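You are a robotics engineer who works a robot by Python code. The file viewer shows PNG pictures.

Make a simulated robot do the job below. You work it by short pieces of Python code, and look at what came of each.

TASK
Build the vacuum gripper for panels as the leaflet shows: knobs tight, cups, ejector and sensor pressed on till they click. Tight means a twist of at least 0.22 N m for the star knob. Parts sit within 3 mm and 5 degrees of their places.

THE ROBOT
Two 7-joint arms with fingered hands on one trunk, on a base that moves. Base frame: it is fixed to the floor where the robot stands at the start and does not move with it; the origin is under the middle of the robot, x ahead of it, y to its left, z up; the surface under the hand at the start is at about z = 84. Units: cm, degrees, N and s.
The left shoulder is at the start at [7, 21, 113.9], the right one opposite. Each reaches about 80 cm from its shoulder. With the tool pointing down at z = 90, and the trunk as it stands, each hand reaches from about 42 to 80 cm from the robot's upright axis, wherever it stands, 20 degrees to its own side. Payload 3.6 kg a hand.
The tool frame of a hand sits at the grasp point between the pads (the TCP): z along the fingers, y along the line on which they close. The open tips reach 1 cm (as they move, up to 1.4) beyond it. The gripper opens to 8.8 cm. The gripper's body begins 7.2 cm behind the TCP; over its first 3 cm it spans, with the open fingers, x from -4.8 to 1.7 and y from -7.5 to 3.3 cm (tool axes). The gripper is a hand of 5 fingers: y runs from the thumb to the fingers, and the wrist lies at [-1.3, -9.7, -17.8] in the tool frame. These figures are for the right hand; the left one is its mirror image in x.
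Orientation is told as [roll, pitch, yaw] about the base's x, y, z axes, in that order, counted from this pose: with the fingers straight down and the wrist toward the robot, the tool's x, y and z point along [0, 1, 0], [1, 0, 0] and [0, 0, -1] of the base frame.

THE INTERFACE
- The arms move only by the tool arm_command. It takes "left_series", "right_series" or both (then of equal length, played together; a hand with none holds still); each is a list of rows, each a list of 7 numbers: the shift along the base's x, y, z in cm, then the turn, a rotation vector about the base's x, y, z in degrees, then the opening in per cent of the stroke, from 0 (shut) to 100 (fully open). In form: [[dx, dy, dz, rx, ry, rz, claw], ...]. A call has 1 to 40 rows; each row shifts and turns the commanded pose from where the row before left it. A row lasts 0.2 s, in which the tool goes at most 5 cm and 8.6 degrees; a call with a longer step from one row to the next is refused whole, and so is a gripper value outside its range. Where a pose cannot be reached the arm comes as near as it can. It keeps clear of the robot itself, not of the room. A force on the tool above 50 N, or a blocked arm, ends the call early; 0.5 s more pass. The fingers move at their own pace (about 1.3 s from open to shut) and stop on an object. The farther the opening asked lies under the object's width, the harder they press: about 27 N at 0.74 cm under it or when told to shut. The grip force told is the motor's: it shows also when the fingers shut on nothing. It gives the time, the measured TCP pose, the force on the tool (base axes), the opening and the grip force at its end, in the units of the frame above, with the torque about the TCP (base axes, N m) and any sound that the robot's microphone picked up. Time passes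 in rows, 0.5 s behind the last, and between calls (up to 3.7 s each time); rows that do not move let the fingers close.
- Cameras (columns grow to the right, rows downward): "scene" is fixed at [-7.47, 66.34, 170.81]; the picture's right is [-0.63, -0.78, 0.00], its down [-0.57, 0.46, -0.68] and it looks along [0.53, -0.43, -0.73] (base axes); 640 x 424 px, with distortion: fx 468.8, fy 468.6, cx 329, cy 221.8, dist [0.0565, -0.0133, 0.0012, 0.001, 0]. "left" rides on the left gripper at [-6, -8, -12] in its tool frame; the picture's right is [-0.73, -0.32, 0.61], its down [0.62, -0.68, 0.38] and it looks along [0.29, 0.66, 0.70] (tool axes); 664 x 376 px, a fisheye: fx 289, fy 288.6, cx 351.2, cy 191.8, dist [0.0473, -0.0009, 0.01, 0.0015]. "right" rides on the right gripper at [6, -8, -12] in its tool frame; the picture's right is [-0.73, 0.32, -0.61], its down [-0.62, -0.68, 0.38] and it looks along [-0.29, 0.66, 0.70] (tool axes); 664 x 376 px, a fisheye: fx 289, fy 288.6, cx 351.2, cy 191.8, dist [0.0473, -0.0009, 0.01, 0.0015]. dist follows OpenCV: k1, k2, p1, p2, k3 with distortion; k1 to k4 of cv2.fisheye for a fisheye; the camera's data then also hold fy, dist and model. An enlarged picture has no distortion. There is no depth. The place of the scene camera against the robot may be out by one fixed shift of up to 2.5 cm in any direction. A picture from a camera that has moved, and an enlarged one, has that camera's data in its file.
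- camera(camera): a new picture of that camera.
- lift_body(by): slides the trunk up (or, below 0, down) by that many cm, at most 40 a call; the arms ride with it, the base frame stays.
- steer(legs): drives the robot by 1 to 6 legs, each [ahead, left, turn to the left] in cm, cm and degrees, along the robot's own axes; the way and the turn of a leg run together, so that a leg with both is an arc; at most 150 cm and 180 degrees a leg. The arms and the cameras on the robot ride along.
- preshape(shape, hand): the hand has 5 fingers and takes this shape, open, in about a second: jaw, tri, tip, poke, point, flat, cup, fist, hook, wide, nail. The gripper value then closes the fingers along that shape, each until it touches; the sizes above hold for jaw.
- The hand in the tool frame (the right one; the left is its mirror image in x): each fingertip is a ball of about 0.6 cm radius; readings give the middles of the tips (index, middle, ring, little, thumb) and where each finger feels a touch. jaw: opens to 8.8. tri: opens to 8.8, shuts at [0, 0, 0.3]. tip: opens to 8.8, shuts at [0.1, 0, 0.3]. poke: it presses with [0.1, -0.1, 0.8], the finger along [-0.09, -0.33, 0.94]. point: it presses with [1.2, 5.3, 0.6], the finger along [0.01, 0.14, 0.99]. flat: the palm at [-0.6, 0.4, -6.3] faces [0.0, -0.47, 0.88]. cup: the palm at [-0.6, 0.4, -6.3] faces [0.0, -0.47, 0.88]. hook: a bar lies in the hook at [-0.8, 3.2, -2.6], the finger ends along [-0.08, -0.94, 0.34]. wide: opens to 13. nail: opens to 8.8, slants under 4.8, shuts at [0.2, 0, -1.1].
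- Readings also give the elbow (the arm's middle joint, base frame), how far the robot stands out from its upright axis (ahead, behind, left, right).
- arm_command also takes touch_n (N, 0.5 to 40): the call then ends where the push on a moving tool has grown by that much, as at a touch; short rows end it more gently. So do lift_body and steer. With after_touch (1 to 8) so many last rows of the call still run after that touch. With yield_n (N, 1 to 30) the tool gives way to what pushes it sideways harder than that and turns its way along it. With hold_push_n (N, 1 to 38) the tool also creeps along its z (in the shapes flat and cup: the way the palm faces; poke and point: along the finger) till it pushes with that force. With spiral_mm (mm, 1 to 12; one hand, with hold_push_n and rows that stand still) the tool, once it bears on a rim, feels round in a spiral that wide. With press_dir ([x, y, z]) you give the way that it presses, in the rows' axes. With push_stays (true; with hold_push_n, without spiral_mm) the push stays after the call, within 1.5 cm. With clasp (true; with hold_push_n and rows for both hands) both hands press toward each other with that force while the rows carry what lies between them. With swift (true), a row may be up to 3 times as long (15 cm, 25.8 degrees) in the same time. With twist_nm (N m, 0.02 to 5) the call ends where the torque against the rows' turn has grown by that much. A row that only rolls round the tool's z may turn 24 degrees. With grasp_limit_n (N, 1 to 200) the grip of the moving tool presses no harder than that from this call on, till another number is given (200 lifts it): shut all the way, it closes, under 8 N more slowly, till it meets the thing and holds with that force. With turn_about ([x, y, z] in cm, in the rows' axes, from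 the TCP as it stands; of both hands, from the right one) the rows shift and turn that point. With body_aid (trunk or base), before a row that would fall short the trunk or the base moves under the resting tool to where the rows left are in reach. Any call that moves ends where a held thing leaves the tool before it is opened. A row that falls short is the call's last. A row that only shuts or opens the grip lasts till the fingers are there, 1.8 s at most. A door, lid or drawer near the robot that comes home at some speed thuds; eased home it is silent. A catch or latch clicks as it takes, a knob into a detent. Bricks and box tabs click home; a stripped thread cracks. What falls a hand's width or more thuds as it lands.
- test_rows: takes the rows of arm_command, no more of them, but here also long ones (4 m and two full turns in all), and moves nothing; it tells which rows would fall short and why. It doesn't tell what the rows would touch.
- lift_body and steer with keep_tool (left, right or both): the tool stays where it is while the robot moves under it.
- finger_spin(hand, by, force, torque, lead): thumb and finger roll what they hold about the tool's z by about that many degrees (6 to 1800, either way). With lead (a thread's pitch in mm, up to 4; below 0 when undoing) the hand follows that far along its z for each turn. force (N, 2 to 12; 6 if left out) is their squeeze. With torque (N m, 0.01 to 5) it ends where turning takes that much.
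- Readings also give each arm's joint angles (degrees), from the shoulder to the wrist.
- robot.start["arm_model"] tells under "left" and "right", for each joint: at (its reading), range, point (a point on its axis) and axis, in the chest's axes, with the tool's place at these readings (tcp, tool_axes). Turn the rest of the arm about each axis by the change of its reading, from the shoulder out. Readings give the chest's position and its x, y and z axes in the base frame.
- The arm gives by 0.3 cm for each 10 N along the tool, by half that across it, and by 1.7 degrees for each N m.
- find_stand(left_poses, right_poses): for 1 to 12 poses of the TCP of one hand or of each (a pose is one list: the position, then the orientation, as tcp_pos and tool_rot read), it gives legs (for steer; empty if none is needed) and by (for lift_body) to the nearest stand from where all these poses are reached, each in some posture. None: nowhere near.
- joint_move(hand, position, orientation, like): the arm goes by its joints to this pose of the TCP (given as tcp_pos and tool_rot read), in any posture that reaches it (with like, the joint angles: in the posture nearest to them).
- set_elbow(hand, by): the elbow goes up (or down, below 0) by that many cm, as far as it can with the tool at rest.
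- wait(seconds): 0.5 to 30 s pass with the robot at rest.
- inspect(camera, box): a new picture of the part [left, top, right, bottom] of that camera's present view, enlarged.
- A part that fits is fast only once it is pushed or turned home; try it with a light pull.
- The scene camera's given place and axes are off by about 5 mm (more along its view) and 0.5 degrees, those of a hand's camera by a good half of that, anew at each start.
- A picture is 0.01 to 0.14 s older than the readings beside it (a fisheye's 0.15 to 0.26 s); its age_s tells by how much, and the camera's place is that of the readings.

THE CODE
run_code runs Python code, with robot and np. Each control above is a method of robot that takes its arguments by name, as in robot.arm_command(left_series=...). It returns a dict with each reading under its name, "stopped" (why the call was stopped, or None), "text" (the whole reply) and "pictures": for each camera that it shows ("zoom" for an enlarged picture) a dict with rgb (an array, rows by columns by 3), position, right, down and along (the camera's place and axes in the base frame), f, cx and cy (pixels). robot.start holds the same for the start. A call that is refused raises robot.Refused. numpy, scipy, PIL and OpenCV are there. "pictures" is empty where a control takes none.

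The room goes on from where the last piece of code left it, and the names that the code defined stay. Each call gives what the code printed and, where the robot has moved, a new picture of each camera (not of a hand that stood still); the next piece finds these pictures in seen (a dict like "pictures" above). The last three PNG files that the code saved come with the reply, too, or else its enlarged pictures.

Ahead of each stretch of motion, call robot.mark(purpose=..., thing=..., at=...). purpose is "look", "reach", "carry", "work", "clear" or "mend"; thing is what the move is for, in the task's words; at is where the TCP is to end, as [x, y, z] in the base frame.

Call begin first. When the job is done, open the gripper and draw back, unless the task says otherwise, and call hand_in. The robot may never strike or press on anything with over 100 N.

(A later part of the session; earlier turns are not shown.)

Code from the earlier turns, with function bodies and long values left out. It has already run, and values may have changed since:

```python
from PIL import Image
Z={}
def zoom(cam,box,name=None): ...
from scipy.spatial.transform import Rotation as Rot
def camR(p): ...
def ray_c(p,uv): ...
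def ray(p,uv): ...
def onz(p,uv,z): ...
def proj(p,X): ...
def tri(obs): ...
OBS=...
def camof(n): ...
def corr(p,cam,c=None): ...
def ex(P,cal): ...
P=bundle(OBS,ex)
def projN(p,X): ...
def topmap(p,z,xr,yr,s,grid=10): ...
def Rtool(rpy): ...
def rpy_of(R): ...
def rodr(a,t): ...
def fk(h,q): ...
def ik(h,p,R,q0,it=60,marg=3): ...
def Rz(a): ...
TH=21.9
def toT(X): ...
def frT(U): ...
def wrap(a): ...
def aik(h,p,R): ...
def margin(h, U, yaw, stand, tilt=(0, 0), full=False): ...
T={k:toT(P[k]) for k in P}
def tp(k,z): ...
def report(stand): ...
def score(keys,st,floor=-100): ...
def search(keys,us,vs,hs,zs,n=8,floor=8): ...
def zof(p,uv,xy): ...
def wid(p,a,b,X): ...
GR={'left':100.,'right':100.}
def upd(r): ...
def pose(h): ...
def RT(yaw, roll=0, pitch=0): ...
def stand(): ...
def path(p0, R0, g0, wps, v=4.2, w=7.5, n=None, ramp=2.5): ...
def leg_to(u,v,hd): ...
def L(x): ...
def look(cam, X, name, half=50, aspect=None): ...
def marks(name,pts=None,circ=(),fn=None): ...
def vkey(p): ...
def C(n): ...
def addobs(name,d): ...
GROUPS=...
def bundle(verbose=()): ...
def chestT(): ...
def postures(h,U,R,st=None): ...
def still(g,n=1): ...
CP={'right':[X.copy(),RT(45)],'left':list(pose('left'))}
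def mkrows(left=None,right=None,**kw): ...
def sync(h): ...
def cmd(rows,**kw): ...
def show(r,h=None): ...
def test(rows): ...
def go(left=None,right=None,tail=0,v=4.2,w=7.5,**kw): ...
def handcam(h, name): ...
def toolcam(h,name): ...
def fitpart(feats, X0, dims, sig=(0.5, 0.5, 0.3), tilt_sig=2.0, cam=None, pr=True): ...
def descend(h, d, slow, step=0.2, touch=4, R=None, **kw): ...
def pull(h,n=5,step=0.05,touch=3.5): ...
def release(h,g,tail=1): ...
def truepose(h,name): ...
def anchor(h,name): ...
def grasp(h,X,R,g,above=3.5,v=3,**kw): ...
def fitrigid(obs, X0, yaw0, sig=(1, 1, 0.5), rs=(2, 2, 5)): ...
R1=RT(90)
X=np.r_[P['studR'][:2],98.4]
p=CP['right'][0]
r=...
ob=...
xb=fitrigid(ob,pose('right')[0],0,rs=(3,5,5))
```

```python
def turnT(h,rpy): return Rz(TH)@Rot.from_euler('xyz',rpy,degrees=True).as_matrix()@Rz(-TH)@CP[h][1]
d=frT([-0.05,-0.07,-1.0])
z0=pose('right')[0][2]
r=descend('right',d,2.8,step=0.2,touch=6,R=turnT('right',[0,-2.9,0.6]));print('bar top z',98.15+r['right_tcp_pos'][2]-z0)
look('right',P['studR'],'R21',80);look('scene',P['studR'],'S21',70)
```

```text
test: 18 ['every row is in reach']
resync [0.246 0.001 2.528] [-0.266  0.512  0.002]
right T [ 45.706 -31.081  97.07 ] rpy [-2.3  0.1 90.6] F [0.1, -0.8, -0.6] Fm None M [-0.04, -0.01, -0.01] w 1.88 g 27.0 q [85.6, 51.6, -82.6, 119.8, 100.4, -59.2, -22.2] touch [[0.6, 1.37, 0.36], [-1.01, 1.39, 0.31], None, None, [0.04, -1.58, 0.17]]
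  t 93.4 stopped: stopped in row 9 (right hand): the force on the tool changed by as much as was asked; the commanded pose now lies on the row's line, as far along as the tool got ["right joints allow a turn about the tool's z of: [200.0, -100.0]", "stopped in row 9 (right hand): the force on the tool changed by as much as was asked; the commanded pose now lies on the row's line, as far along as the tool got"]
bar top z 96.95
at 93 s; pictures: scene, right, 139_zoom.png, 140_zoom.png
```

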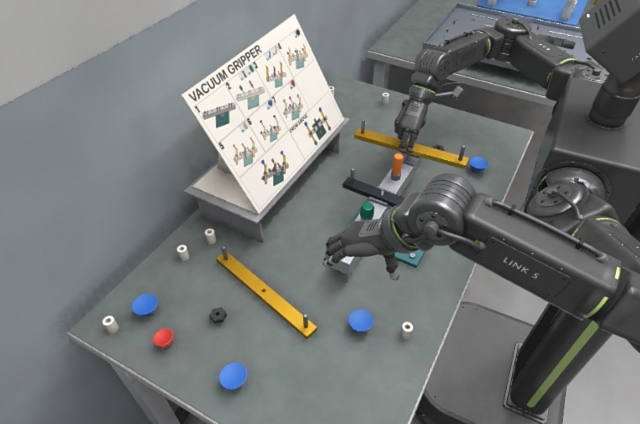

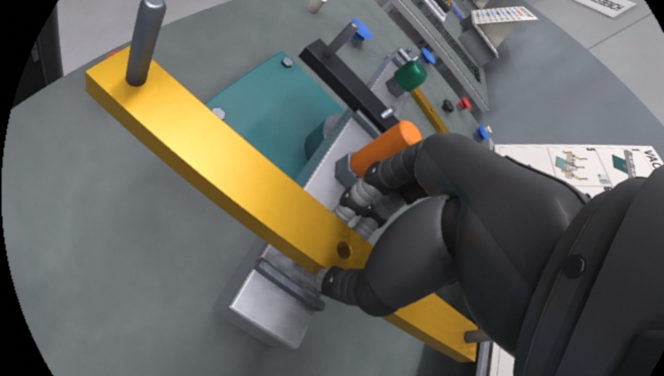

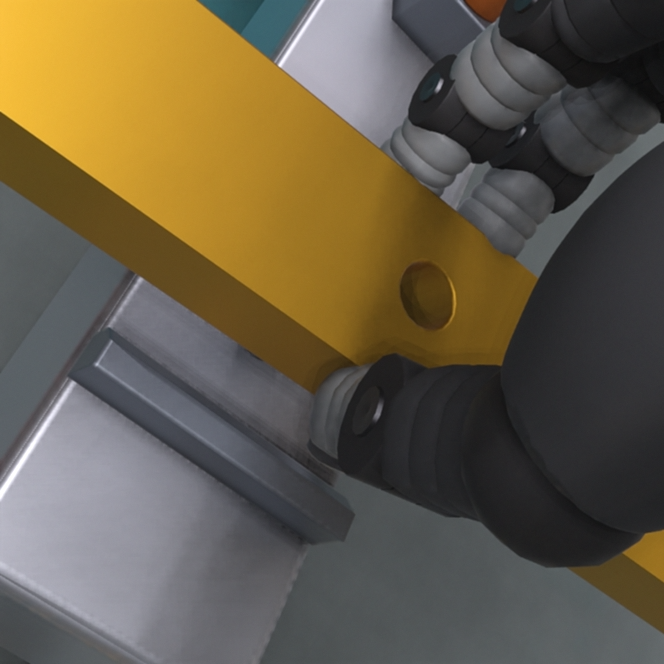

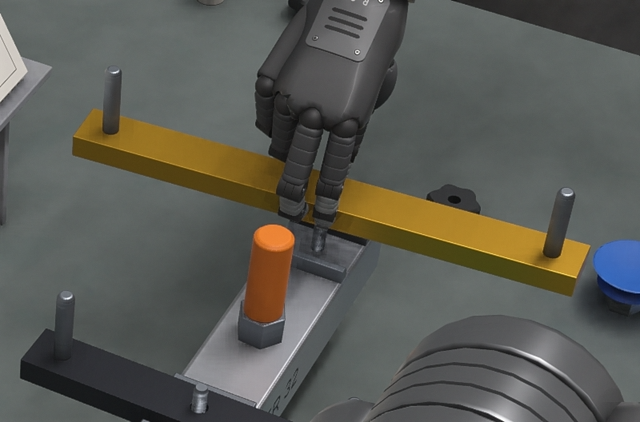

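```python
Z['R21f']=seen['right'];handcam('right','R21')
addobs('R21f',{'boltL':(286.5,62),'studM':(390.5,110.5),'MN':(355.5,24.5)});addobs('S21',{'studRb':(317,246),'MF':(67,295),'studM':(201,388)})
bundle(verbose=('studR','studRb'))
ob=[('R21',(428,295),(0,0,0)),('R21f',(86.5,72),(-15,-1.47,0)),('R21f',(85.5,89),(-15,-1.47,-1.25)),('R21f',(136.5,75),(-13.15,0,0)),
('S21',(114,69),(13.15,0,4.25)),('S21',(567,191),(-13.15,0,4.25)),('S21',(95,109),(15,-1.47,0)),('S21',(73,137),(15,1.47,0)),('S21',(591,245),(-15,-1.47,0)),('S21',(575,276),(-15,1.47,0)),('S21',(572,296),(-15,1.47,-1.25))]
fitrigid(ob[:4],pose('right')[0],0,sig=(1,1,.1));xb=fitrigid(ob,pose('right')[0],0,rs=(3,5,5));print(toT(truepose('right','R21')[0]))
print(toT(onz(C('R21'),(428,295),xb[2])),'pins mid',toT((onz(C('S21'),(114,69),xb[2]+4.25-13.15*np.radians(xb[4]))+onz(C('S21'),(567,191),xb[2]+4.25+13.15*np.radians(xb[4])))/2))
```

```text
{'scene': array([-0.249, -0.886, -1.052,  0.163,  0.619, -0.341]), 'left': array([-0.159,  0.011,  0.126,  0.015, -0.084,  0.14 ]), 'right': array([-0.029, -0.055,  0.301,  0.204,  0.087,  0.061])} 36.3 136
studR [ 45.507 -31.109  95.396] [0.7, 1.9, 0.4, 0.4]
green [ 52.558 -64.474  88.242] [4.2, 0.3, 1.0]
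studRb [ 45.483 -31.054  92.727] [1.2, 1.2, 1.3, 1.8]
centre [ 45.666 -31.201  97.075] rpy [0.46  0.494 2.501] cost 14.4
centre [ 45.698 -31.119  96.925] rpy [-0.828  1.144  2.855] cost 21.6
[ 45.608 -31.122  97.071]
[ 45.749 -31.11   96.925] pins mid [ 45.741 -31.022 101.175]
at 93 s; pictures: none, as the robot has not moved
```

```python
robot.mark(purpose='work',thing='yellow bar',at=L(np.r_[P['studR'][:2],94.8]))
d=frT([-0.2,0.04,0]);rv=frT([0,-0.7,-2.6])
rows=[L(np.r_[d*0.3+[0,0,0.15],rv*0.3,0]),L(np.r_[d*0.7,rv*0.7,0])]+still(0,2)+[[0,0,-0.2,0,0,0,0]]*13
z0=pose('right')[0][2]
r=cmd({'right_series':rows},touch_n=7);print('bar top z',96.95+r['right_tcp_pos'][2]-z0)
look('right',P['studR'],'R22',80);look('scene',P['studR'],'S22',70)
```

```text
dev [-0.215  0.054  0.32 ] [ 0.155 -0.167 -0.199]
right T [ 45.29  -30.989  94.94 ] rpy [-3.2  0.  87.8] F [1.0, 1.7, 2.7] Fm None M [-0.06, 0.03, -0.07] w 1.89 g 26.6 q [83.2, 52.6, -84.2, 122.0, 94.3, -56.0, -18.2] touch [[1.02, 1.31, 0.35], [-0.64, 1.52, 0.33], None, None, [-0.08, -1.66, 0.3]]
  t 97.2 stopped: None ["right joints allow a turn about the tool's z of: [190.0, -140.0]"]
bar top z 94.82
at 97 s; pictures: scene, right, 143_zoom.png, 144_zoom.png
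```

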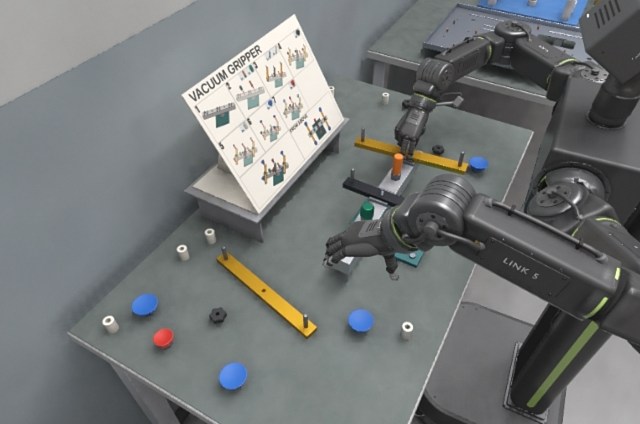

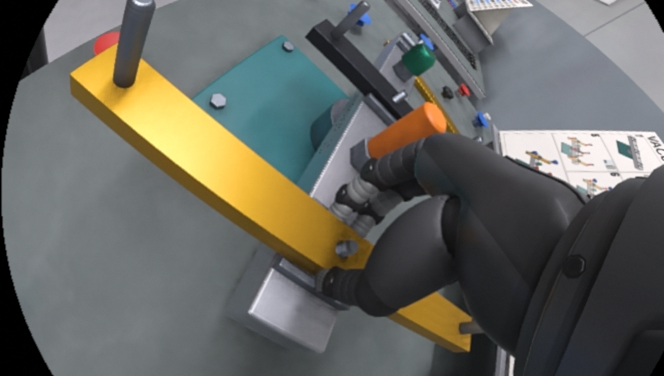

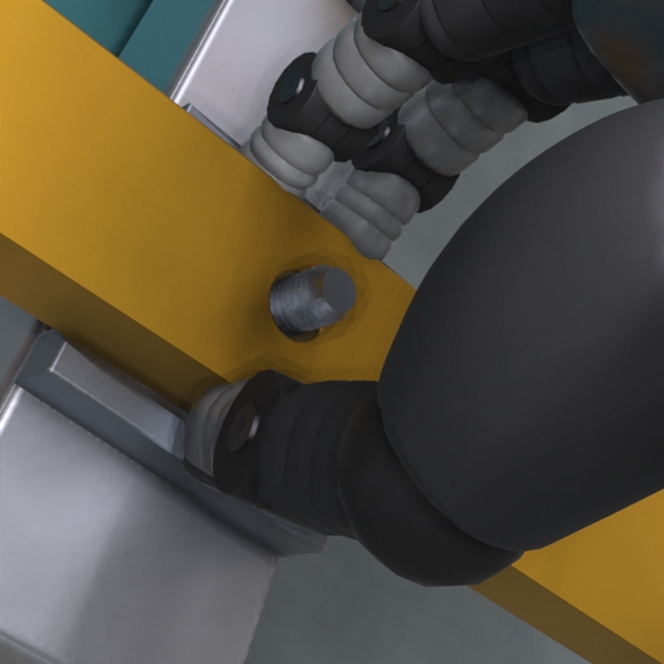

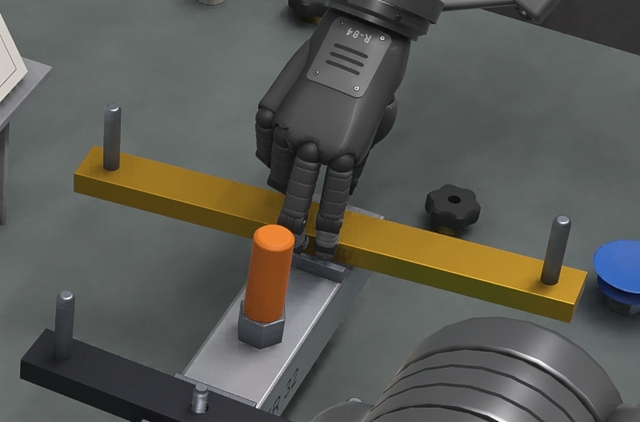

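```python
ob=[('S22',(113,106),(13.15,0,4.25)),('S22',(563,219),(-13.15,0,4.25)),('S22',(95,146),(15,-1.47,0)),('S22',(74,174),(15,1.47,0)),('S22',(587,272),(-15,-1.47,0)),('S22',(573,301),(-15,1.47,0)),('S22',(570,322),(-15,1.47,-1.25)),('R22',(299,305),(0,0,0))]
Z['R22f']=seen['right'];addobs('R22f',{'boltL':(288,46),'boltR':(218.5,101),'MN':(365,6)});addobs('R22',{'studR':(338,291)});bundle(verbose=('studR',))
ob+=[('R22f',(71,75),(-15,-1.47,0)),('R22f',(124.5,77),(-13.15,0,0))]
xb=fitrigid(ob,pose('right')[0],0,rs=(3,5,5))
```

```text
{'scene': array([-0.222, -0.919, -1.076,  0.15 ,  0.61 , -0.339]), 'left': array([-0.159,  0.007,  0.107,  0.013, -0.085,  0.149]), 'right': array([-0.038, -0.06 ,  0.287,  0.213,  0.106,  0.065])} 38.9 140
studR [ 45.49  -31.065  95.435] [1.0, 1.9, 0.3, 0.1, 0.6]
green [ 52.551 -64.467  88.248] [4.2, 0.3, 1.0]
centre [ 45.405 -31.136  94.716] rpy [0.423 2.391 3.383] cost 17.4
at 97 s; pictures: none, as the robot has not moved
```

```python
robot.mark(purpose='clear',thing='yellow bar',at=L(CP['right'][0]+[0,0,0.3]))
r=cmd({'right_series':[[0,0,0.1,0,0,-1.2,0],[0,0,0.05,0,0,-1.2,0],[0,0,0.05,0,0,0,24],[0,0,0.05,0,0,0,30],[0,0,0.05,0,0,0,36],[0,0,0.05,0,0,0,46]]})
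look('right',P['studR'],'R23',80);look('scene',P['studR'],'S23',70)
```

```text
dev [-0.134 -0.186 -0.06 ] [ 0.296 -0.386  0.051]
right T [ 45.317 -31.215  94.99 ] rpy [-3.5 -0.1 85.6] F [-0.1, 0.0, 0.9] Fm None M [0.01, 0.01, 0.03] w 4.17 g 0.0 q [83.3, 53.1, -84.2, 123.0, 92.3, -55.6, -15.1] touch None
  t 99.4 stopped: None ["right joints allow a turn about the tool's z of: [190.0, -140.0]"]
at 99 s; pictures: scene, right, 147_zoom.png, 148_zoom.png
```

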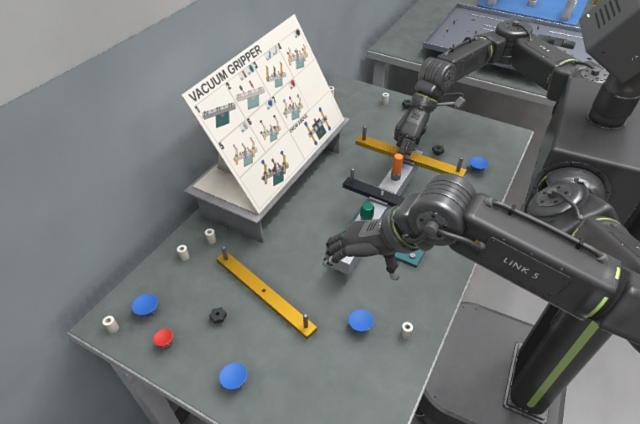

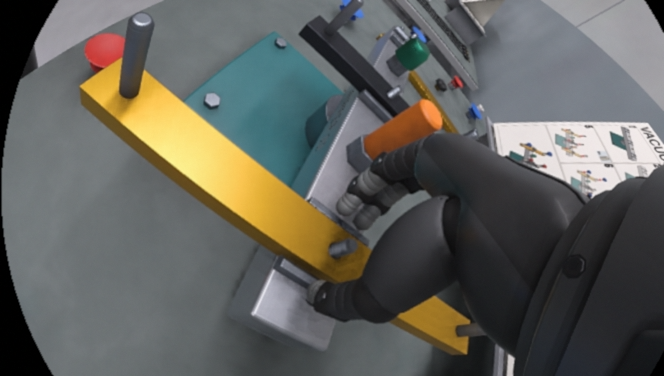

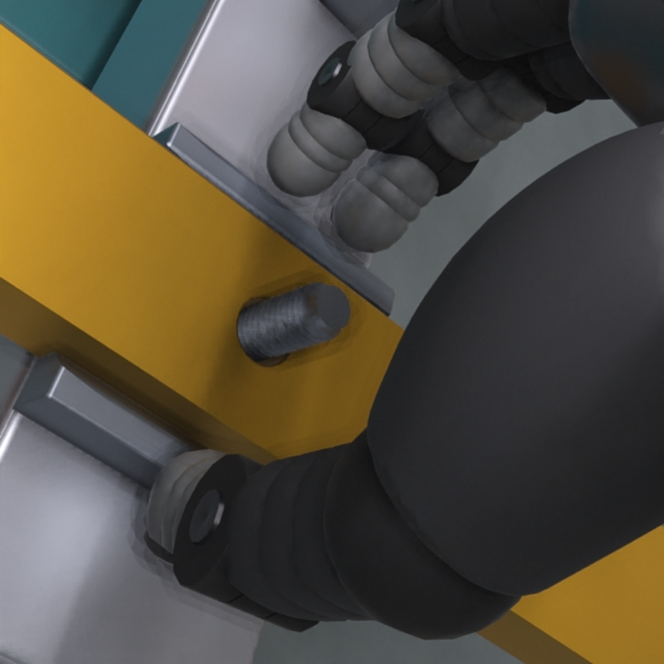

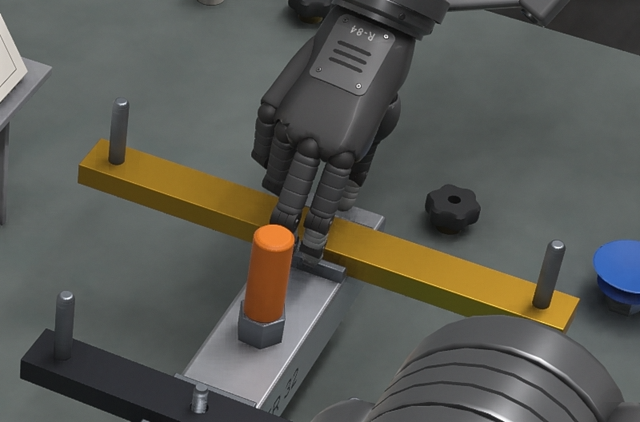

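```python
Z['R23f']=seen['right'];handcam('right','R23');addobs('R23f',{'boltL':(281,42.5),'boltR':(212,100)});addobs('R23',{'studR':(328,305)})
OBS['RN']=[('R23f',(141,20)),('S23',(557,244))];bundle(verbose=('studR','RN'))
ob=[('S23',(122,101),(13.15,0,4.25)),('S23',(557,244),(-13.15,0,4.25)),('S23',(102,138),(15,-1.47,0)),('S23',(79,164),(15,1.47,0)),('S23',(579,298),(-15,-1.47,0)),('R23',(264,333),(0,0,0)),('R23f',(141,20),(-13.15,0,4.25)),('R23f',(81,86),(-15,-1.47,0))]
xb=fitrigid(ob,pose('right')[0],0,sig=(1,1,1),rs=(3,5,5))
k2=['ybL','ybLp','knR1','knR2','knL','stR','stM','stL']
for r in search(k2,(2,4,6,8,10),(-20,-16,-12,-8,-4),(-10,-5,0,5,10),(114,),n=6): print(r)
for r in search(k2,(2,4,6,8,10),(-20,-16,-12,-8,-4),(-10,-5,0,5,10),(120,126),n=6): print(r)
for r in search(['ybL','ybLp','knL','stL'],(0,2,4,6,8,10),(-12,-8,-4,0,4),(-10,-5,0,5,10),(114,),n=6): print(r)
```

```text
{'scene': array([-0.165, -0.963, -1.108,  0.124,  0.584, -0.327]), 'left': array([-0.144,  0.001,  0.1  ,  0.006, -0.094,  0.161]), 'right': array([-0.05 , -0.043,  0.31 ,  0.213,  0.097,  0.077])} 40.8 145
studR [ 45.467 -31.043  95.431] [1.2, 1.9, 0.1, 0.3, 0.5, 0.7]
green [ 52.549 -64.468  88.213] [4.2, 0.3, 1.0]
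RN [ 32.197 -31.103  98.345] [0.3, 0.7]
centre [ 45.433 -31.141  94.096] rpy [ 1.537  0.175 -0.392] cost 7.8
(np.float64(19.5), (6, -4, 0, 114))
(np.float64(17.9), (4, -4, -5, 114))
(np.float64(17.3), (4, -4, -10, 114))
(np.float64(16.9), (6, -4, -5, 114))
(np.float64(16.8), (4, -4, 0, 114))
(np.float64(16.5), (6, -4, 5, 114))
(np.float64(22.6), (6, -4, 0, 126))
(np.float64(21.6), (6, -4, 0, 120))
(np.float64(21.0), (4, -4, -5, 120))
(np.float64(20.3), (8, -4, 0, 126))
(np.float64(20.2), (6, -8, -5, 126))
(np.float64(19.7), (8, -8, 0, 126))
(np.float64(25.7), (10, 4, 10, 114))
(np.float64(25.6), (8, 4, 5, 114))
(np.float64(24.8), (6, 4, 0, 114))
(np.float64(24.3), (4, 4, -5, 114))
(np.float64(23.8), (8, 4, 10, 114))
(np.float64(23.6), (6, 4, 5, 114))
at 99 s; pictures: none, as the robot has not moved
```

```python
p=CP['right'][0];X=np.r_[P['knobR2'][:2],91.0];R1=RT(30)
robot.mark(purpose='reach',thing='star knob',at=L(X-[0,0,5.3]))
r=go(right=[(p+[0,0,4],None,46),(frT([48,-44,100]),RT(68),70),(X+[0,0,3],R1,90),(X,R1,100)])
r=upd(robot.preshape(shape='tip',hand='right'));GR['right']=100;print(r['right_fingertips'],r['right_width'])
look('right',P['knobR2'],'R24',55);handcam('right','R24');marks('R24')
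```

```text
test: 14 ['every row is in reach']
dev [-0.014 -0.312 -0.01 ] [-0.5    0.009  0.301]
right T [ 59.135 -66.657  90.99 ] rpy [-0.3  0.4 30.3] F [-0.2, 1.2, -0.8] Fm None M [0.02, -0.02, 0.02] w 8.56 g 0.2 q [78.1, 78.2, -84.6, 86.0, 102.3, -49.2, -24.7] touch None
  t 102.9 stopped: None ["right joints allow a turn about the tool's z of: [80.0, -50.0]"]
[[0.1, 4.91, 0.22], [-0.85, -0.21, -3.5], [-2.05, -0.55, -4.61], [-3.04, -0.73, -5.16], [0.04, -5.09, 0.14]] 8.69
R24 knobR2 [347.6 309.2];
at 104 s; pictures: scene, right, R24.png
```

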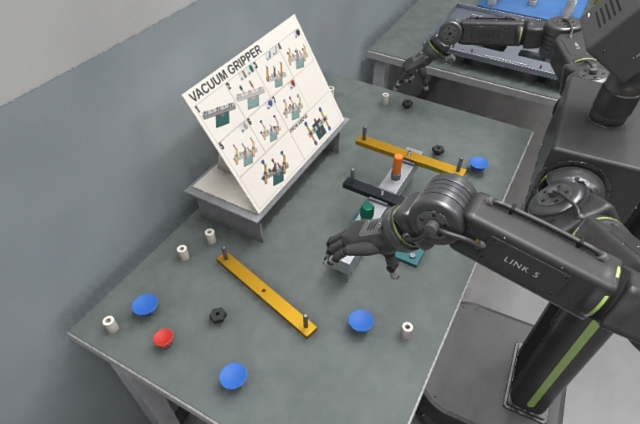

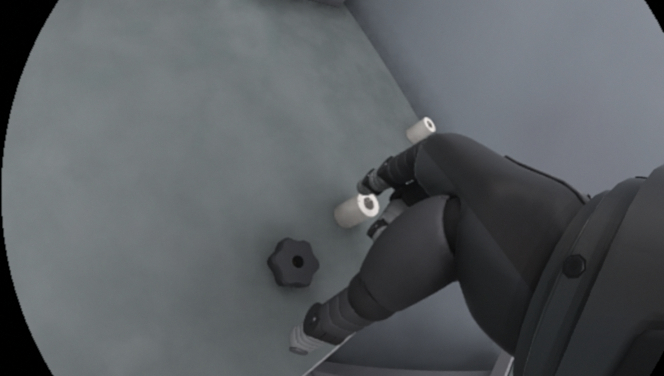

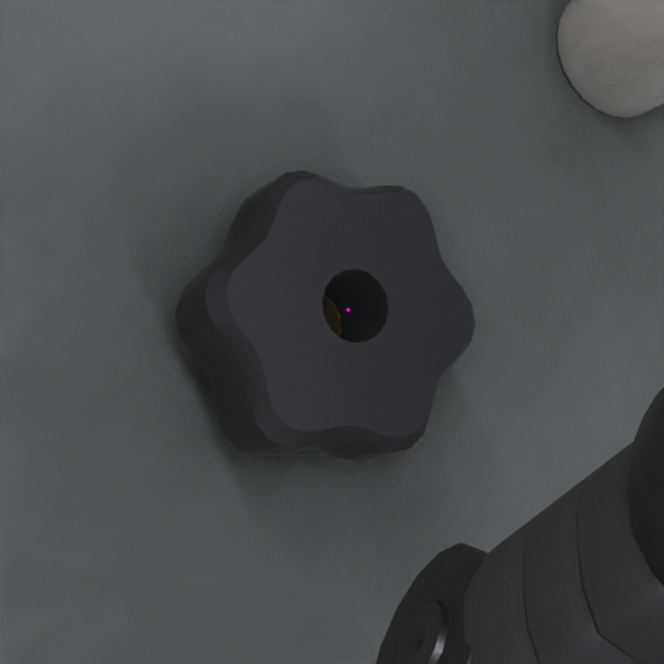

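```python
Z['R24f']=seen['right'];addobs('R24',{'knobR2':(355,305.5)});addobs('R24f',{'slvD':(368.5,203),'slvE':(429,125)});bundle(verbose=('knobR2','slvD','slvE'));anchor('right','R24')
def polar(name,uvs,X):
    out=[]
    for uv in uvs:
        d=toT(onz(C(name),uv,X[2])-X);out.append((round(np.degrees(np.arctan2(d[1],d[0])),0),round(np.hypot(d[0],d[1]),2)))
    return out
print('lobes',polar('R24',[(306,180),(410,193),(474,322),(415,432),(295,430),(228,293)],P['knobR2']))
print('valleys',polar('R24',[(358,190),(440,252),(440,378),(352,426),(262,362),(268,234)],P['knobR2']))
print('hole',polar('R24',[(355,269),(388,306),(356,343),(322,303)],P['knobR2']))
X=P['knobR2'];marks('R24',['knobR2'],[(X-[0,0,.2],1.75),(X-[0,0,1.2],1.75)])
look('scene',X,'S24',53);marks('S24',['knobR2'],[(X-[0,0,.2],1.75),(X-[0,0,1.2],1.75),(X-[0,0,2.1],0.9)])
Image.open('S24.png').crop((220,140,420,290)).resize((800,600),Image.LANCZOS).save('S24.png')
```

```text
{'scene': array([-0.137, -0.954, -1.115,  0.132,  0.57 , -0.338]), 'left': array([-0.14 , -0.001,  0.092,  0.001, -0.095,  0.149]), 'right': array([-0.049, -0.023,  0.299,  0.239,  0.111,  0.062])} 41.6 148
slvD [ 66.621 -64.983  87.141] [0.4, 2.6, 0.1, 0.3]
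knobR2 [ 59.189 -66.356  85.957] [0.9, 0.4, 1.3, 0.4, 0.5]
green [ 52.573 -64.482  88.223] [4.1, 0.3, 1.0]
slvE [ 84.198 -59.498  87.138] [0.4, 0.8, 1.4, 0.8]
true [ 59.08  -66.627  91.028] CP [ 59.145 -66.423  90.997] read [ 59.094 -66.651  91.   ] [-0.224  0.309 30.092]
lobes [(np.float64(84.0), np.float64(1.61)), (np.float64(32.0), np.float64(1.65)), (np.float64(-34.0), np.float64(1.66)), (np.float64(-91.0), np.float64(1.64)), (np.float64(-148.0), np.float64(1.61)), (np.float64(148.0), np.float64(1.6))]
valleys [(np.float64(58.0), np.float64(1.42)), (np.float64(2.0), np.float64(1.4)), (np.float64(-65.0), np.float64(1.4)), (np.float64(-121.0), np.float64(1.38)), (np.float64(-179.0), np.float64(1.36)), (np.float64(116.0), np.float64(1.37))]
hole [(np.float64(59.0), np.float64(0.44)), (np.float64(-27.0), np.float64(0.45)), (np.float64(-118.0), np.float64(0.43)), (np.float64(149.0), np.float64(0.43))]
R24 knobR2 [354.7 305.8]; 
S24 knobR2 [323.2 208.2];
at 104 s; pictures: R24.png, S24.png
```

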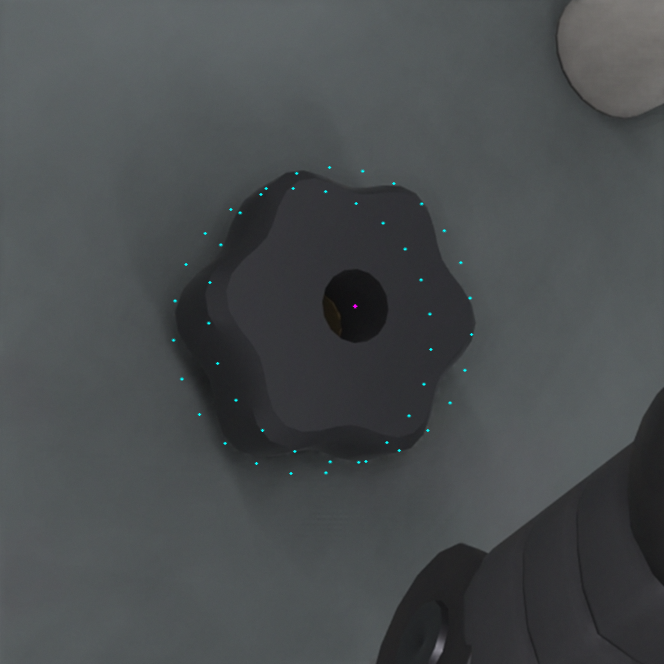

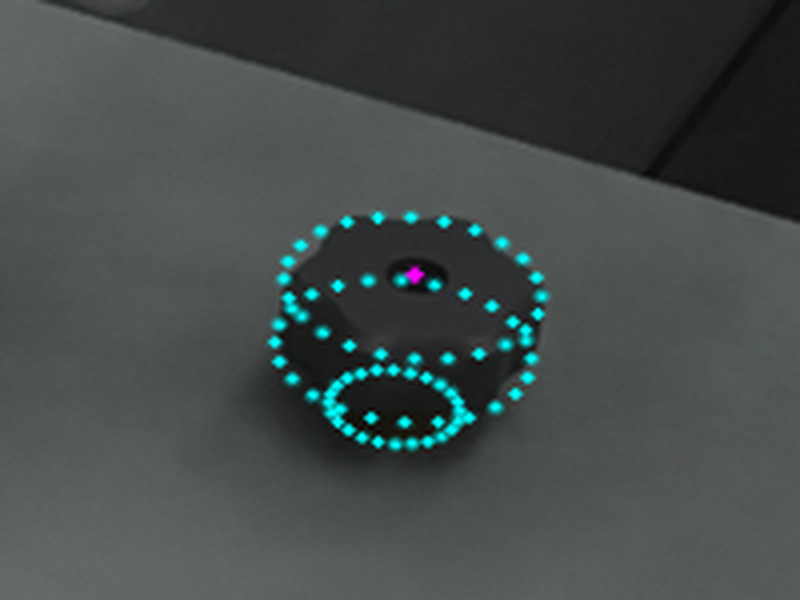

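```python
R1=RT(58);X=P['knobR2']-[0,0,0.38]-R1@np.array([0.07,-0.05,0])
robot.mark(purpose='reach',thing='star knob',at=L(X))
rows=mkrows(right=[(X+[0,0,2],R1,58),(X,R1,50)],v=1.6);rows['right_series']+=still(50,2)+still(0)
assert test(rows);r=cmd(rows,grasp_limit_n=12);print(r['right_fingertips'])
look('right',P['knobR2'],'R25',55);handcam('right','R25');marks('R25',['knobR2']);look('scene',P['knobR2'],'S25',53)
```

```text
test: 11 ['every row is in reach']
dev [-0.263  0.218  0.123] [-0.053 -0.295 -0.3  ]
right T [ 59.012 -66.133  85.7  ] rpy [-0.3  0.  57.7] F [0.4, -1.0, 0.0] Fm [0.08, 0.15, 0.0] M [0.01, -0.01, 0.01] w 2.91 g 10.8 q [69.0, 69.0, -79.9, 68.0, 121.6, -60.0, -68.3] touch [[-0.16, 1.58, 0.34], None, None, None, [-0.08, -1.71, 0.15]]
  t 107.3 stopped: None ["right joints allow a turn about the tool's z of: [160.0, -30.0]"]
[[-0.04, 1.9, 0.31], [-0.76, -0.33, -4.5], [-2.14, -0.57, -5.1], [-2.98, -0.78, -5.68], [-0.03, -2.17, 0.25]]
R25 knobR2 [340.5 295.5];
at 107 s; pictures: scene, right, R25.png
```

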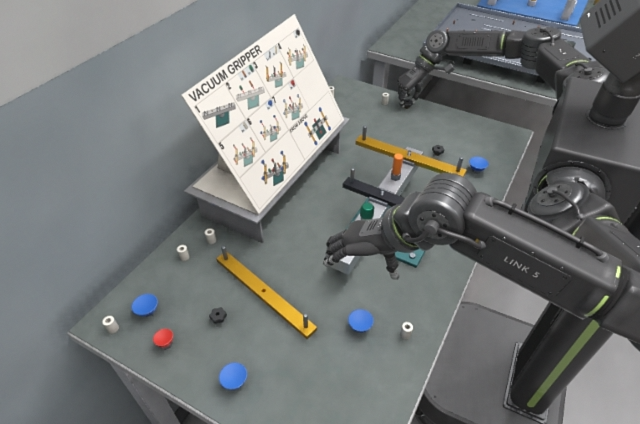

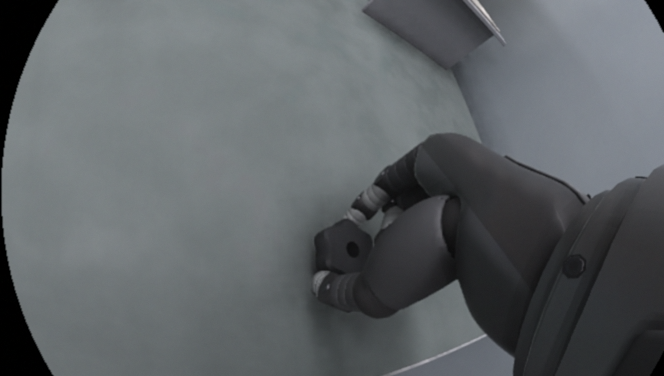

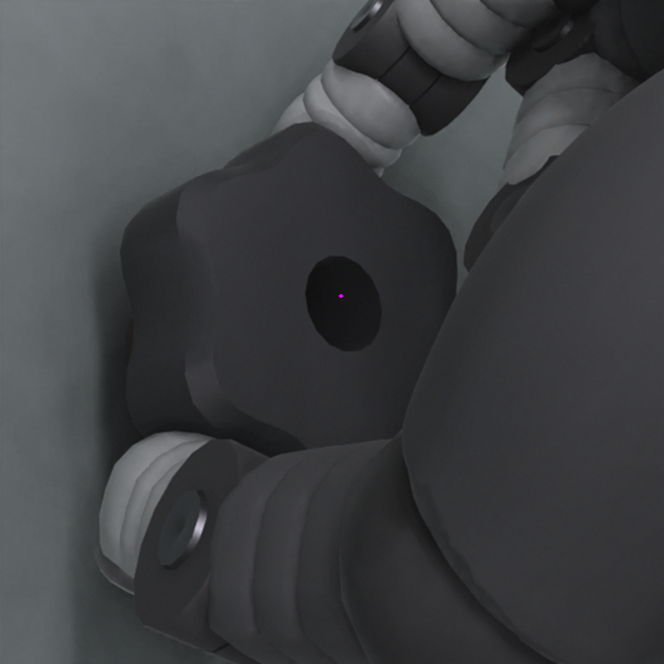

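```python
p=CP['right'][0];X=frT([44,-62,103])
robot.mark(purpose='carry',thing='star knob',at=L(X))
r=go(right=[(p+[0,0,4],None,0),(X,RT(75),0)])
def drive(u,v,hd,**kw):
    r=upd(robot.steer(legs=[leg_to(u,v,hd)],**kw));sync('left');sync('right');show(r);print('stand',stand());return r
robot.mark(purpose='reach',thing='yellow bar',at=L(P['ybLhole']))
r=drive(6,-4,0)
r=upd(robot.preshape(shape='tri',hand='left'));print(r['left_fingertips'])
Rl=RT(-103.7);X=np.r_[P['ybLhole'][:2],89.5]
print(margin('left',toT(X),-103.7,stand(),full=True),margin('left',toT(X)-[0,0,4.5],-103.7,stand(),full=True),margin('left',np.r_[T['studL'][:2],97],-90,stand(),full=True))
rows=mkrows(left=[(frT([52,27,101]),RT(-75),70),(X+[0,0,3],Rl,58),(X,Rl,58)]);test(rows)
```

```text
test: 9 ['every row is in reach']
dev [0.093 0.097 0.08 ] [ 0.024 -0.199 -0.1  ]
right T [ 44.093 -61.903 103.08 ] rpy [-0.2  0.  74.9] F [-0.5, 0.1, 0.7] Fm None M [-0.02, -0.01, 0.06] w 2.47 g 11.7 q [85.5, 93.4, -73.4, 106.5, 124.5, -80.8, -56.8] touch [[0.04, 1.49, 0.32], None, None, None, [-0.09, -1.63, 0.31]]
  t 109.7 stopped: None ["right joints allow a turn about the tool's z of: [100.0, 0.0]"]
left T [ 40.797  41.617 114.02 ] rpy [0.1 0.1 0.1] F [-0.9, 0.1, 0.5] Fm None M [-0.05, -0.01, 0.0] w 8.81 g 0.1 q [51.2, 125.1, -34.4, 118.3, 115.2, -61.4, 6.7] touch None
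right T [ 45.18  -42.175 103.01 ] rpy [ 0.  -0.1 71. ] F [-0.7, 0.6, -0.3] Fm None M [0.0, -0.04, -0.01] w 2.51 g 12.2 q [85.5, 93.4, -73.4, 106.5, 124.6, -80.9, -56.9] touch [[-0.07, 1.5, 0.29], None, None, None, [0.03, -1.71, 0.24]]
  t 111.5 stopped: None []
stand (np.float64(6.6), np.float64(-3.6), 0.2, 114.19)
[[-0.69, 4.83, 0.27], [0.7, 4.95, 0.34], [2.1, -0.57, -4.43], [3.13, -0.68, -4.61], [0.01, -5.03, 0.11]]
(np.float64(17.53805408555823), array([ 104.675,   43.715, -128.294,   77.501,  -31.182,   63.462,   84.189]), array([30.329, 40.397,  4.307])) (np.float64(20.22152641734793), array([  98.015,   42.619, -126.778,   74.605,  -32.122,   60.716,   81.162]), array([31.053, 39.904,  1.676])) (np.float64(20.93750222561343), array([ 84.424,  50.797, -82.424, 123.062, 101.385, -59.705, -21.152]), array([28.459, 42.794, -1.667]))
test: 18 ['every row is in reach']
at 112 s; pictures: scene, right, left
```

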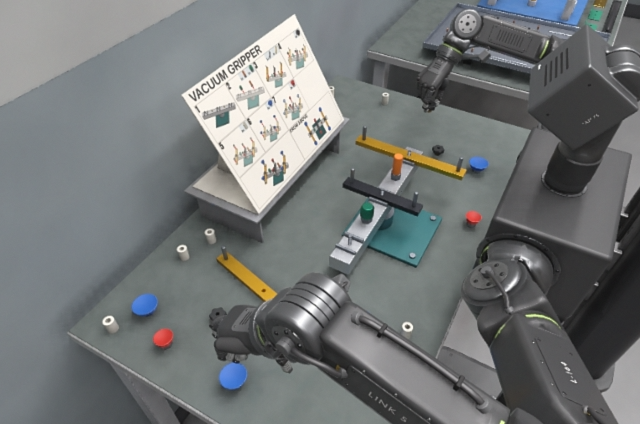

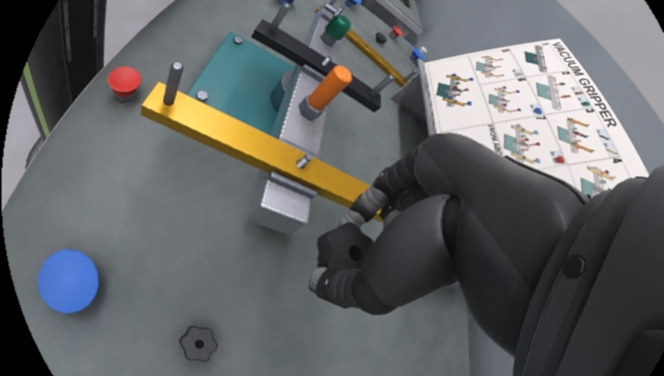

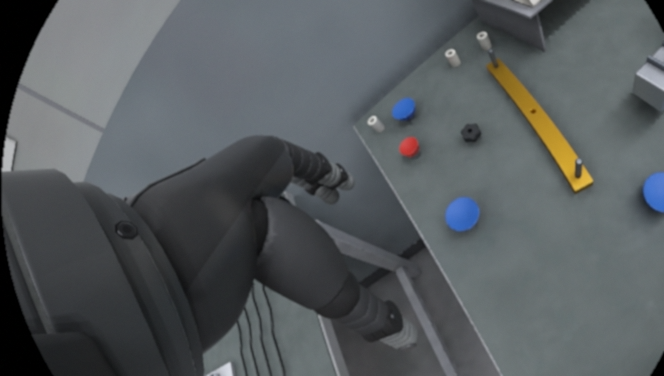

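```python
Z['L26f']=seen['left'];Z['R26f']=seen['right']
zoom('left',[360,20,600,240],'L26');zoom('right',[130,30,390,290],'R26');look('right',pose('right')[0],'R26k',55)
robot.mark(purpose='reach',thing='yellow bar',at=L(X-[0,0,4.45]))
r=cmd(rows)
zoom('left',[244,130,504,376],'L27');handcam('left','L27');marks('L26');marks('L27')
Image.fromarray(Z['R26k']['rgb']).save('k.png')
```

```text
resync [-0.143  0.467 -0.27 ] [-0.028  0.198 -0.1  ]
left T [58.491 18.876 89.23 ] rpy [  -0.2    0.  -103.8] F [0.3, -0.7, -0.7] Fm None M [-0.02, -0.02, -0.01] w 5.22 g 0.0 q [84.8, 50.2, -95.0, 78.8, 125.8, -73.5, -83.6] touch None
  t 116.7 stopped: None ["left joints allow a turn about the tool's z of: [30.0, -200.0]"]
L26 knobL [221.9 385.3]; L26 slvA [271.  163.8]; L26 slvB [190.6 217.2]; L26 slvC [ 24.6 371.3]; L26 blueA [ 85.8 347. ]; L26 redA [ 94.6 421.9]; L26 blueB [202.6 551.8]; L26 ybLhole [380.9 331.3]; L26 ybLpin1 [286.4 199.9]; L26 ybLpin2 [509.5 435. ]; 
L27 ybLhole [355.1 304.5];
at 117 s; pictures: scene, left, L26.png, L27.png, k.png
```

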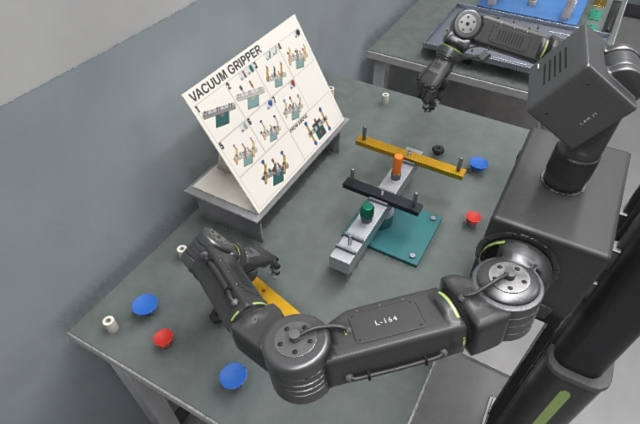

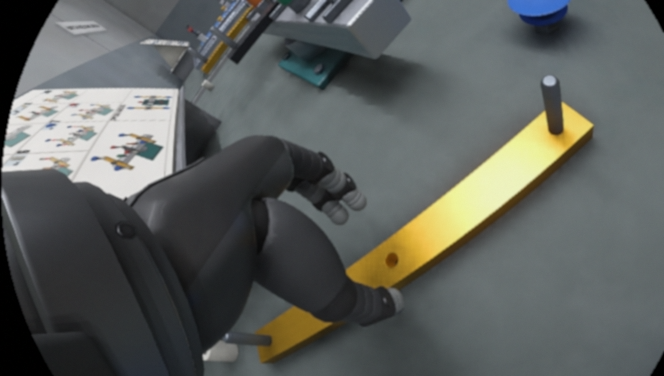

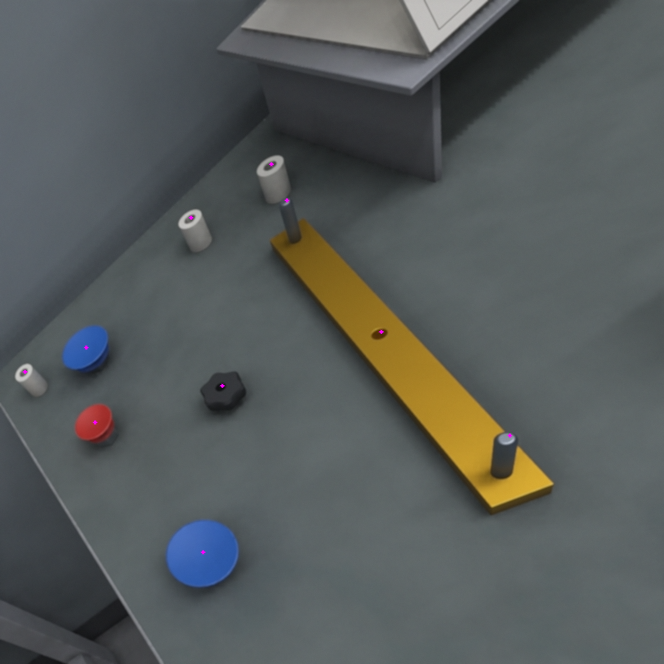

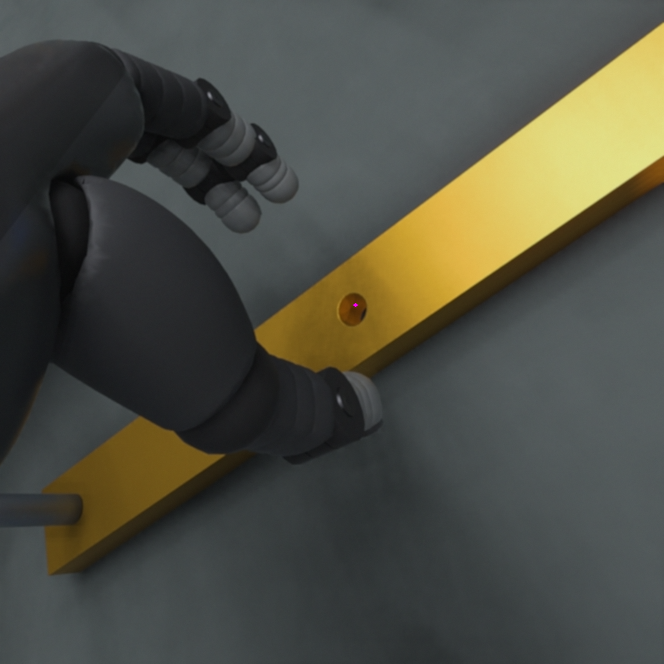

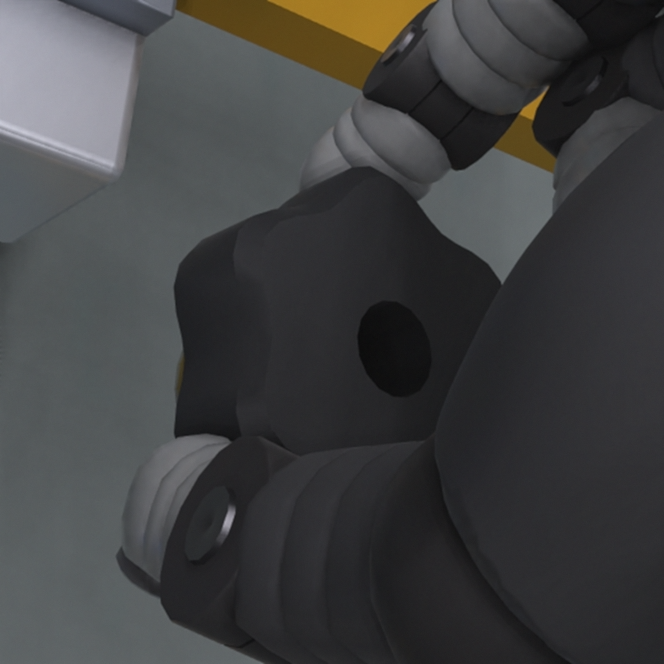

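```python
Z['L27f']=seen['left']
addobs('L26',{'knobL':(221.5,386),'slvA':(271,165),'slvB':(190.5,218),'slvC':(24,373),'blueA':(86,348),'redA':(94.5,422.5),'blueB':(203,553),'ybLhole':(379,333),'ybLpin1':(286,201),'ybLpin2':(506,439)})
addobs('L27',{'ybLhole':(352,309)});addobs('L27f',{'ybLpin2':(549.5,81)})
addobs('R26f',{'knobR1':(199.5,344),'blueC':(68.5,281.5),'RN':(179,66),'boltR':(202.5,95.5),'boltL':(238.5,39.5),'studR':(308,158),'studM':(331.5,59.5)})
bundle(verbose=('ybLhole','ybLpin1','ybLpin2','knobL','knobR1','slvA','slvB','slvC','studL'));anchor('left','L27')
d=T['ybLpin1']-T['ybLpin2'];yb=np.degrees(np.arctan2(d[1],d[0]));print(yb)
X=np.r_[P['ybLhole'][:2],T['ybLhole'][2]+0.0]
robot.mark(purpose='reach',thing='yellow bar',at=L(X))
r=grasp('left',X,RT(yb-90),52,v=2,grasp_limit_n=200)
zoom('left',[244,100,504,360],'L28');handcam('left','L28');marks('L28')
```

```text
{'scene': array([-0.146, -0.997, -1.075,  0.123,  0.567, -0.314]), 'left': array([-0.121, -0.057,  0.11 ,  0.019, -0.098,  0.165]), 'right': array([-0.044, -0.003,  0.309,  0.25 ,  0.11 ,  0.072])} 48.0 167
studL [45.495  2.917 95.425] [1.8, 1.2, 1.7, 1.7, 0.7, 0.2, 1.5]
knobL [63.461 28.397 85.947] [0.1, 0.5, 1.8, 0.4]
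slvA [78.727 11.68  87.142] [0.5, 0.5, 0.4]
slvB [81.052 18.911 87.142] [0.1, 0.2, 0.1, 0.4]
slvC [81.22  40.768 87.142] [0.5, 1.2, 0.6]
ybLhole [58.7   18.388 85.143] [0.0, 0.6, 1.1, 1.0, 0.3]
ybLpin1 [71.422 15.234 89.378] [0.3, 2.1, 0.3]
ybLpin2 [45.857 21.561 89.378] [1.2, 2.2, 0.1, 0.9, 2.0, 0.1]
green [ 52.585 -64.489  88.206] [4.1, 0.3, 1.0]
knobR1 [ 41.917 -48.227  85.945] [0.9, 0.3, 1.0, 0.5]
true [58.537 18.884 89.199] CP [58.491 18.876 89.23 ] read [58.491 18.876 89.23 ] [  -0.339    0.02  -103.831]
-13.899724138882236
test: 7 ['every row is in reach']
dev [-0.013 -0.044  0.017] [-0.056  0.396  0.2  ]
left T [58.687 18.344 85.16 ] rpy [  -0.4    0.  -103.7] F [0.1, 0.1, 1.2] Fm [0.35, -0.12, -0.11] M [-0.01, -0.02, 0.03] w 2.05 g 27.0 q [80.0, 48.0, -94.6, 75.6, 124.5, -70.7, -86.5] touch [[-0.82, 1.44, 0.26], [0.58, 1.49, 0.33], None, None, [-0.08, -1.48, 0.31]]
  t 121.0 stopped: None ["left joints allow a turn about the tool's z of: [30.0, -60.0]"]
[[-0.83, 1.76, 0.33], [0.58, 1.79, 0.3], [2.15, -0.52, -5.3], [3.06, -0.52, -5.84], [-0.16, -1.78, 0.27]]
L28 ybLhole [290.3 340.1];
at 121 s; pictures: scene, left, L28.png
```

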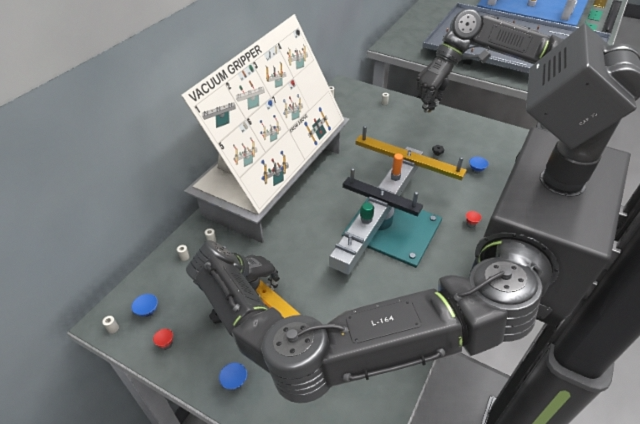

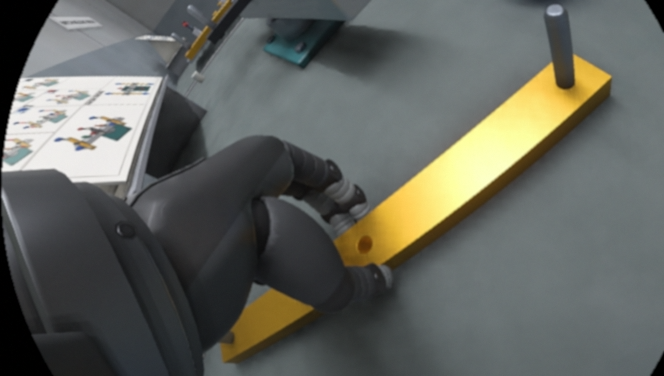

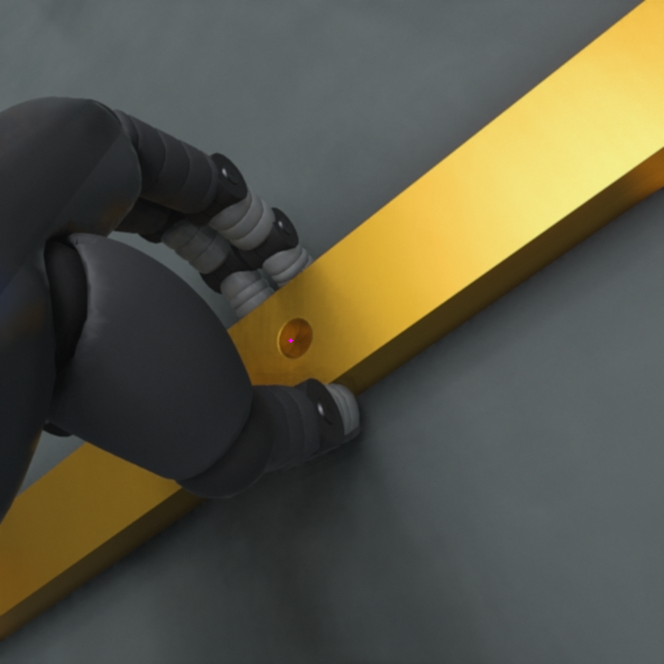

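```python
R1=RT(-90);X=np.r_[P['studL'][:2],98.3]
robot.mark(purpose='carry',thing='yellow bar',at=L(np.r_[X[:2],94.8]))
p=CP['left'][0]
r=go(left=[(p+[0,0,4],None,0),(frT([51,18,95.5]),RT(-97),0),(frT([46,12.5,99.6]),R1,0),(X+[0,0,1.2]+frT([0,1,0]),R1,0),(X,R1,0)],v=2.6,w=4,tail=2)
print(r['left_fingertips'])
look('left',P['studL'],'L29',80);handcam('left','L29');marks('L29')
look('scene',X-[0,0,1],'S29',85);marks('S29')
look('right',X,'R29',50);handcam('right','R29');marks('R29')
```

```text
test: 18 ['every row is in reach']
resync [ 0.176 -0.303  0.48 ] [ 0.037 -0.093 -0.2  ]
left T [45.671  2.614 98.78 ] rpy [  0.1   0.  -90.2] F [-0.4, -0.5, -4.0] Fm [-0.17, -0.27, -3.39] M [0.02, 0.02, -0.01] w 1.96 g 27.5 q [99.1, 50.4, -95.2, 123.3, 108.8, -53.2, -22.3] touch [[-0.94, 1.44, 0.21], [0.65, 1.37, 0.31], None, None, [-0.3, -1.52, 0.24]]
  t 124.8 stopped: None ["left joints allow a turn about the tool's z of: [90.0, -210.0]"]
[[-0.83, 1.76, 0.33], [0.51, 1.76, 0.33], [2.12, -0.45, -5.5], [3.06, -0.52, -5.84], [-0.31, -1.8, 0.27]]
L29 studL [303.5 295.6]; 
S29 studL [320.8 232.4]; S29 nipL [382.9 156.1]; S29 studM [441.4  58. ]; S29 boltL [554. 302.]; S29 boltR [630.6 162.4]; S29 nipRb [490.   11.9]; S29 studMb [437.5  87.3]; S29 ribM1 [482.1  85. ]; S29 MN [568.9  68.8]; 
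R29 studL [271.2  71.1]; R29 nipL [214.2 259.5]; R29 studM [207.7 404.9]; R29 knobL [502.3 269.9]; R29 redA [589.2 233.3]; R29 ybLhole [409. 334.]; R29 studMb [148.1 487.7]; R29 ribM1 [ 43.7 492.5]; R29 MF [545.9 520.8];
at 125 s; pictures: scene, left, L29.png, S29.png, R29.png
```

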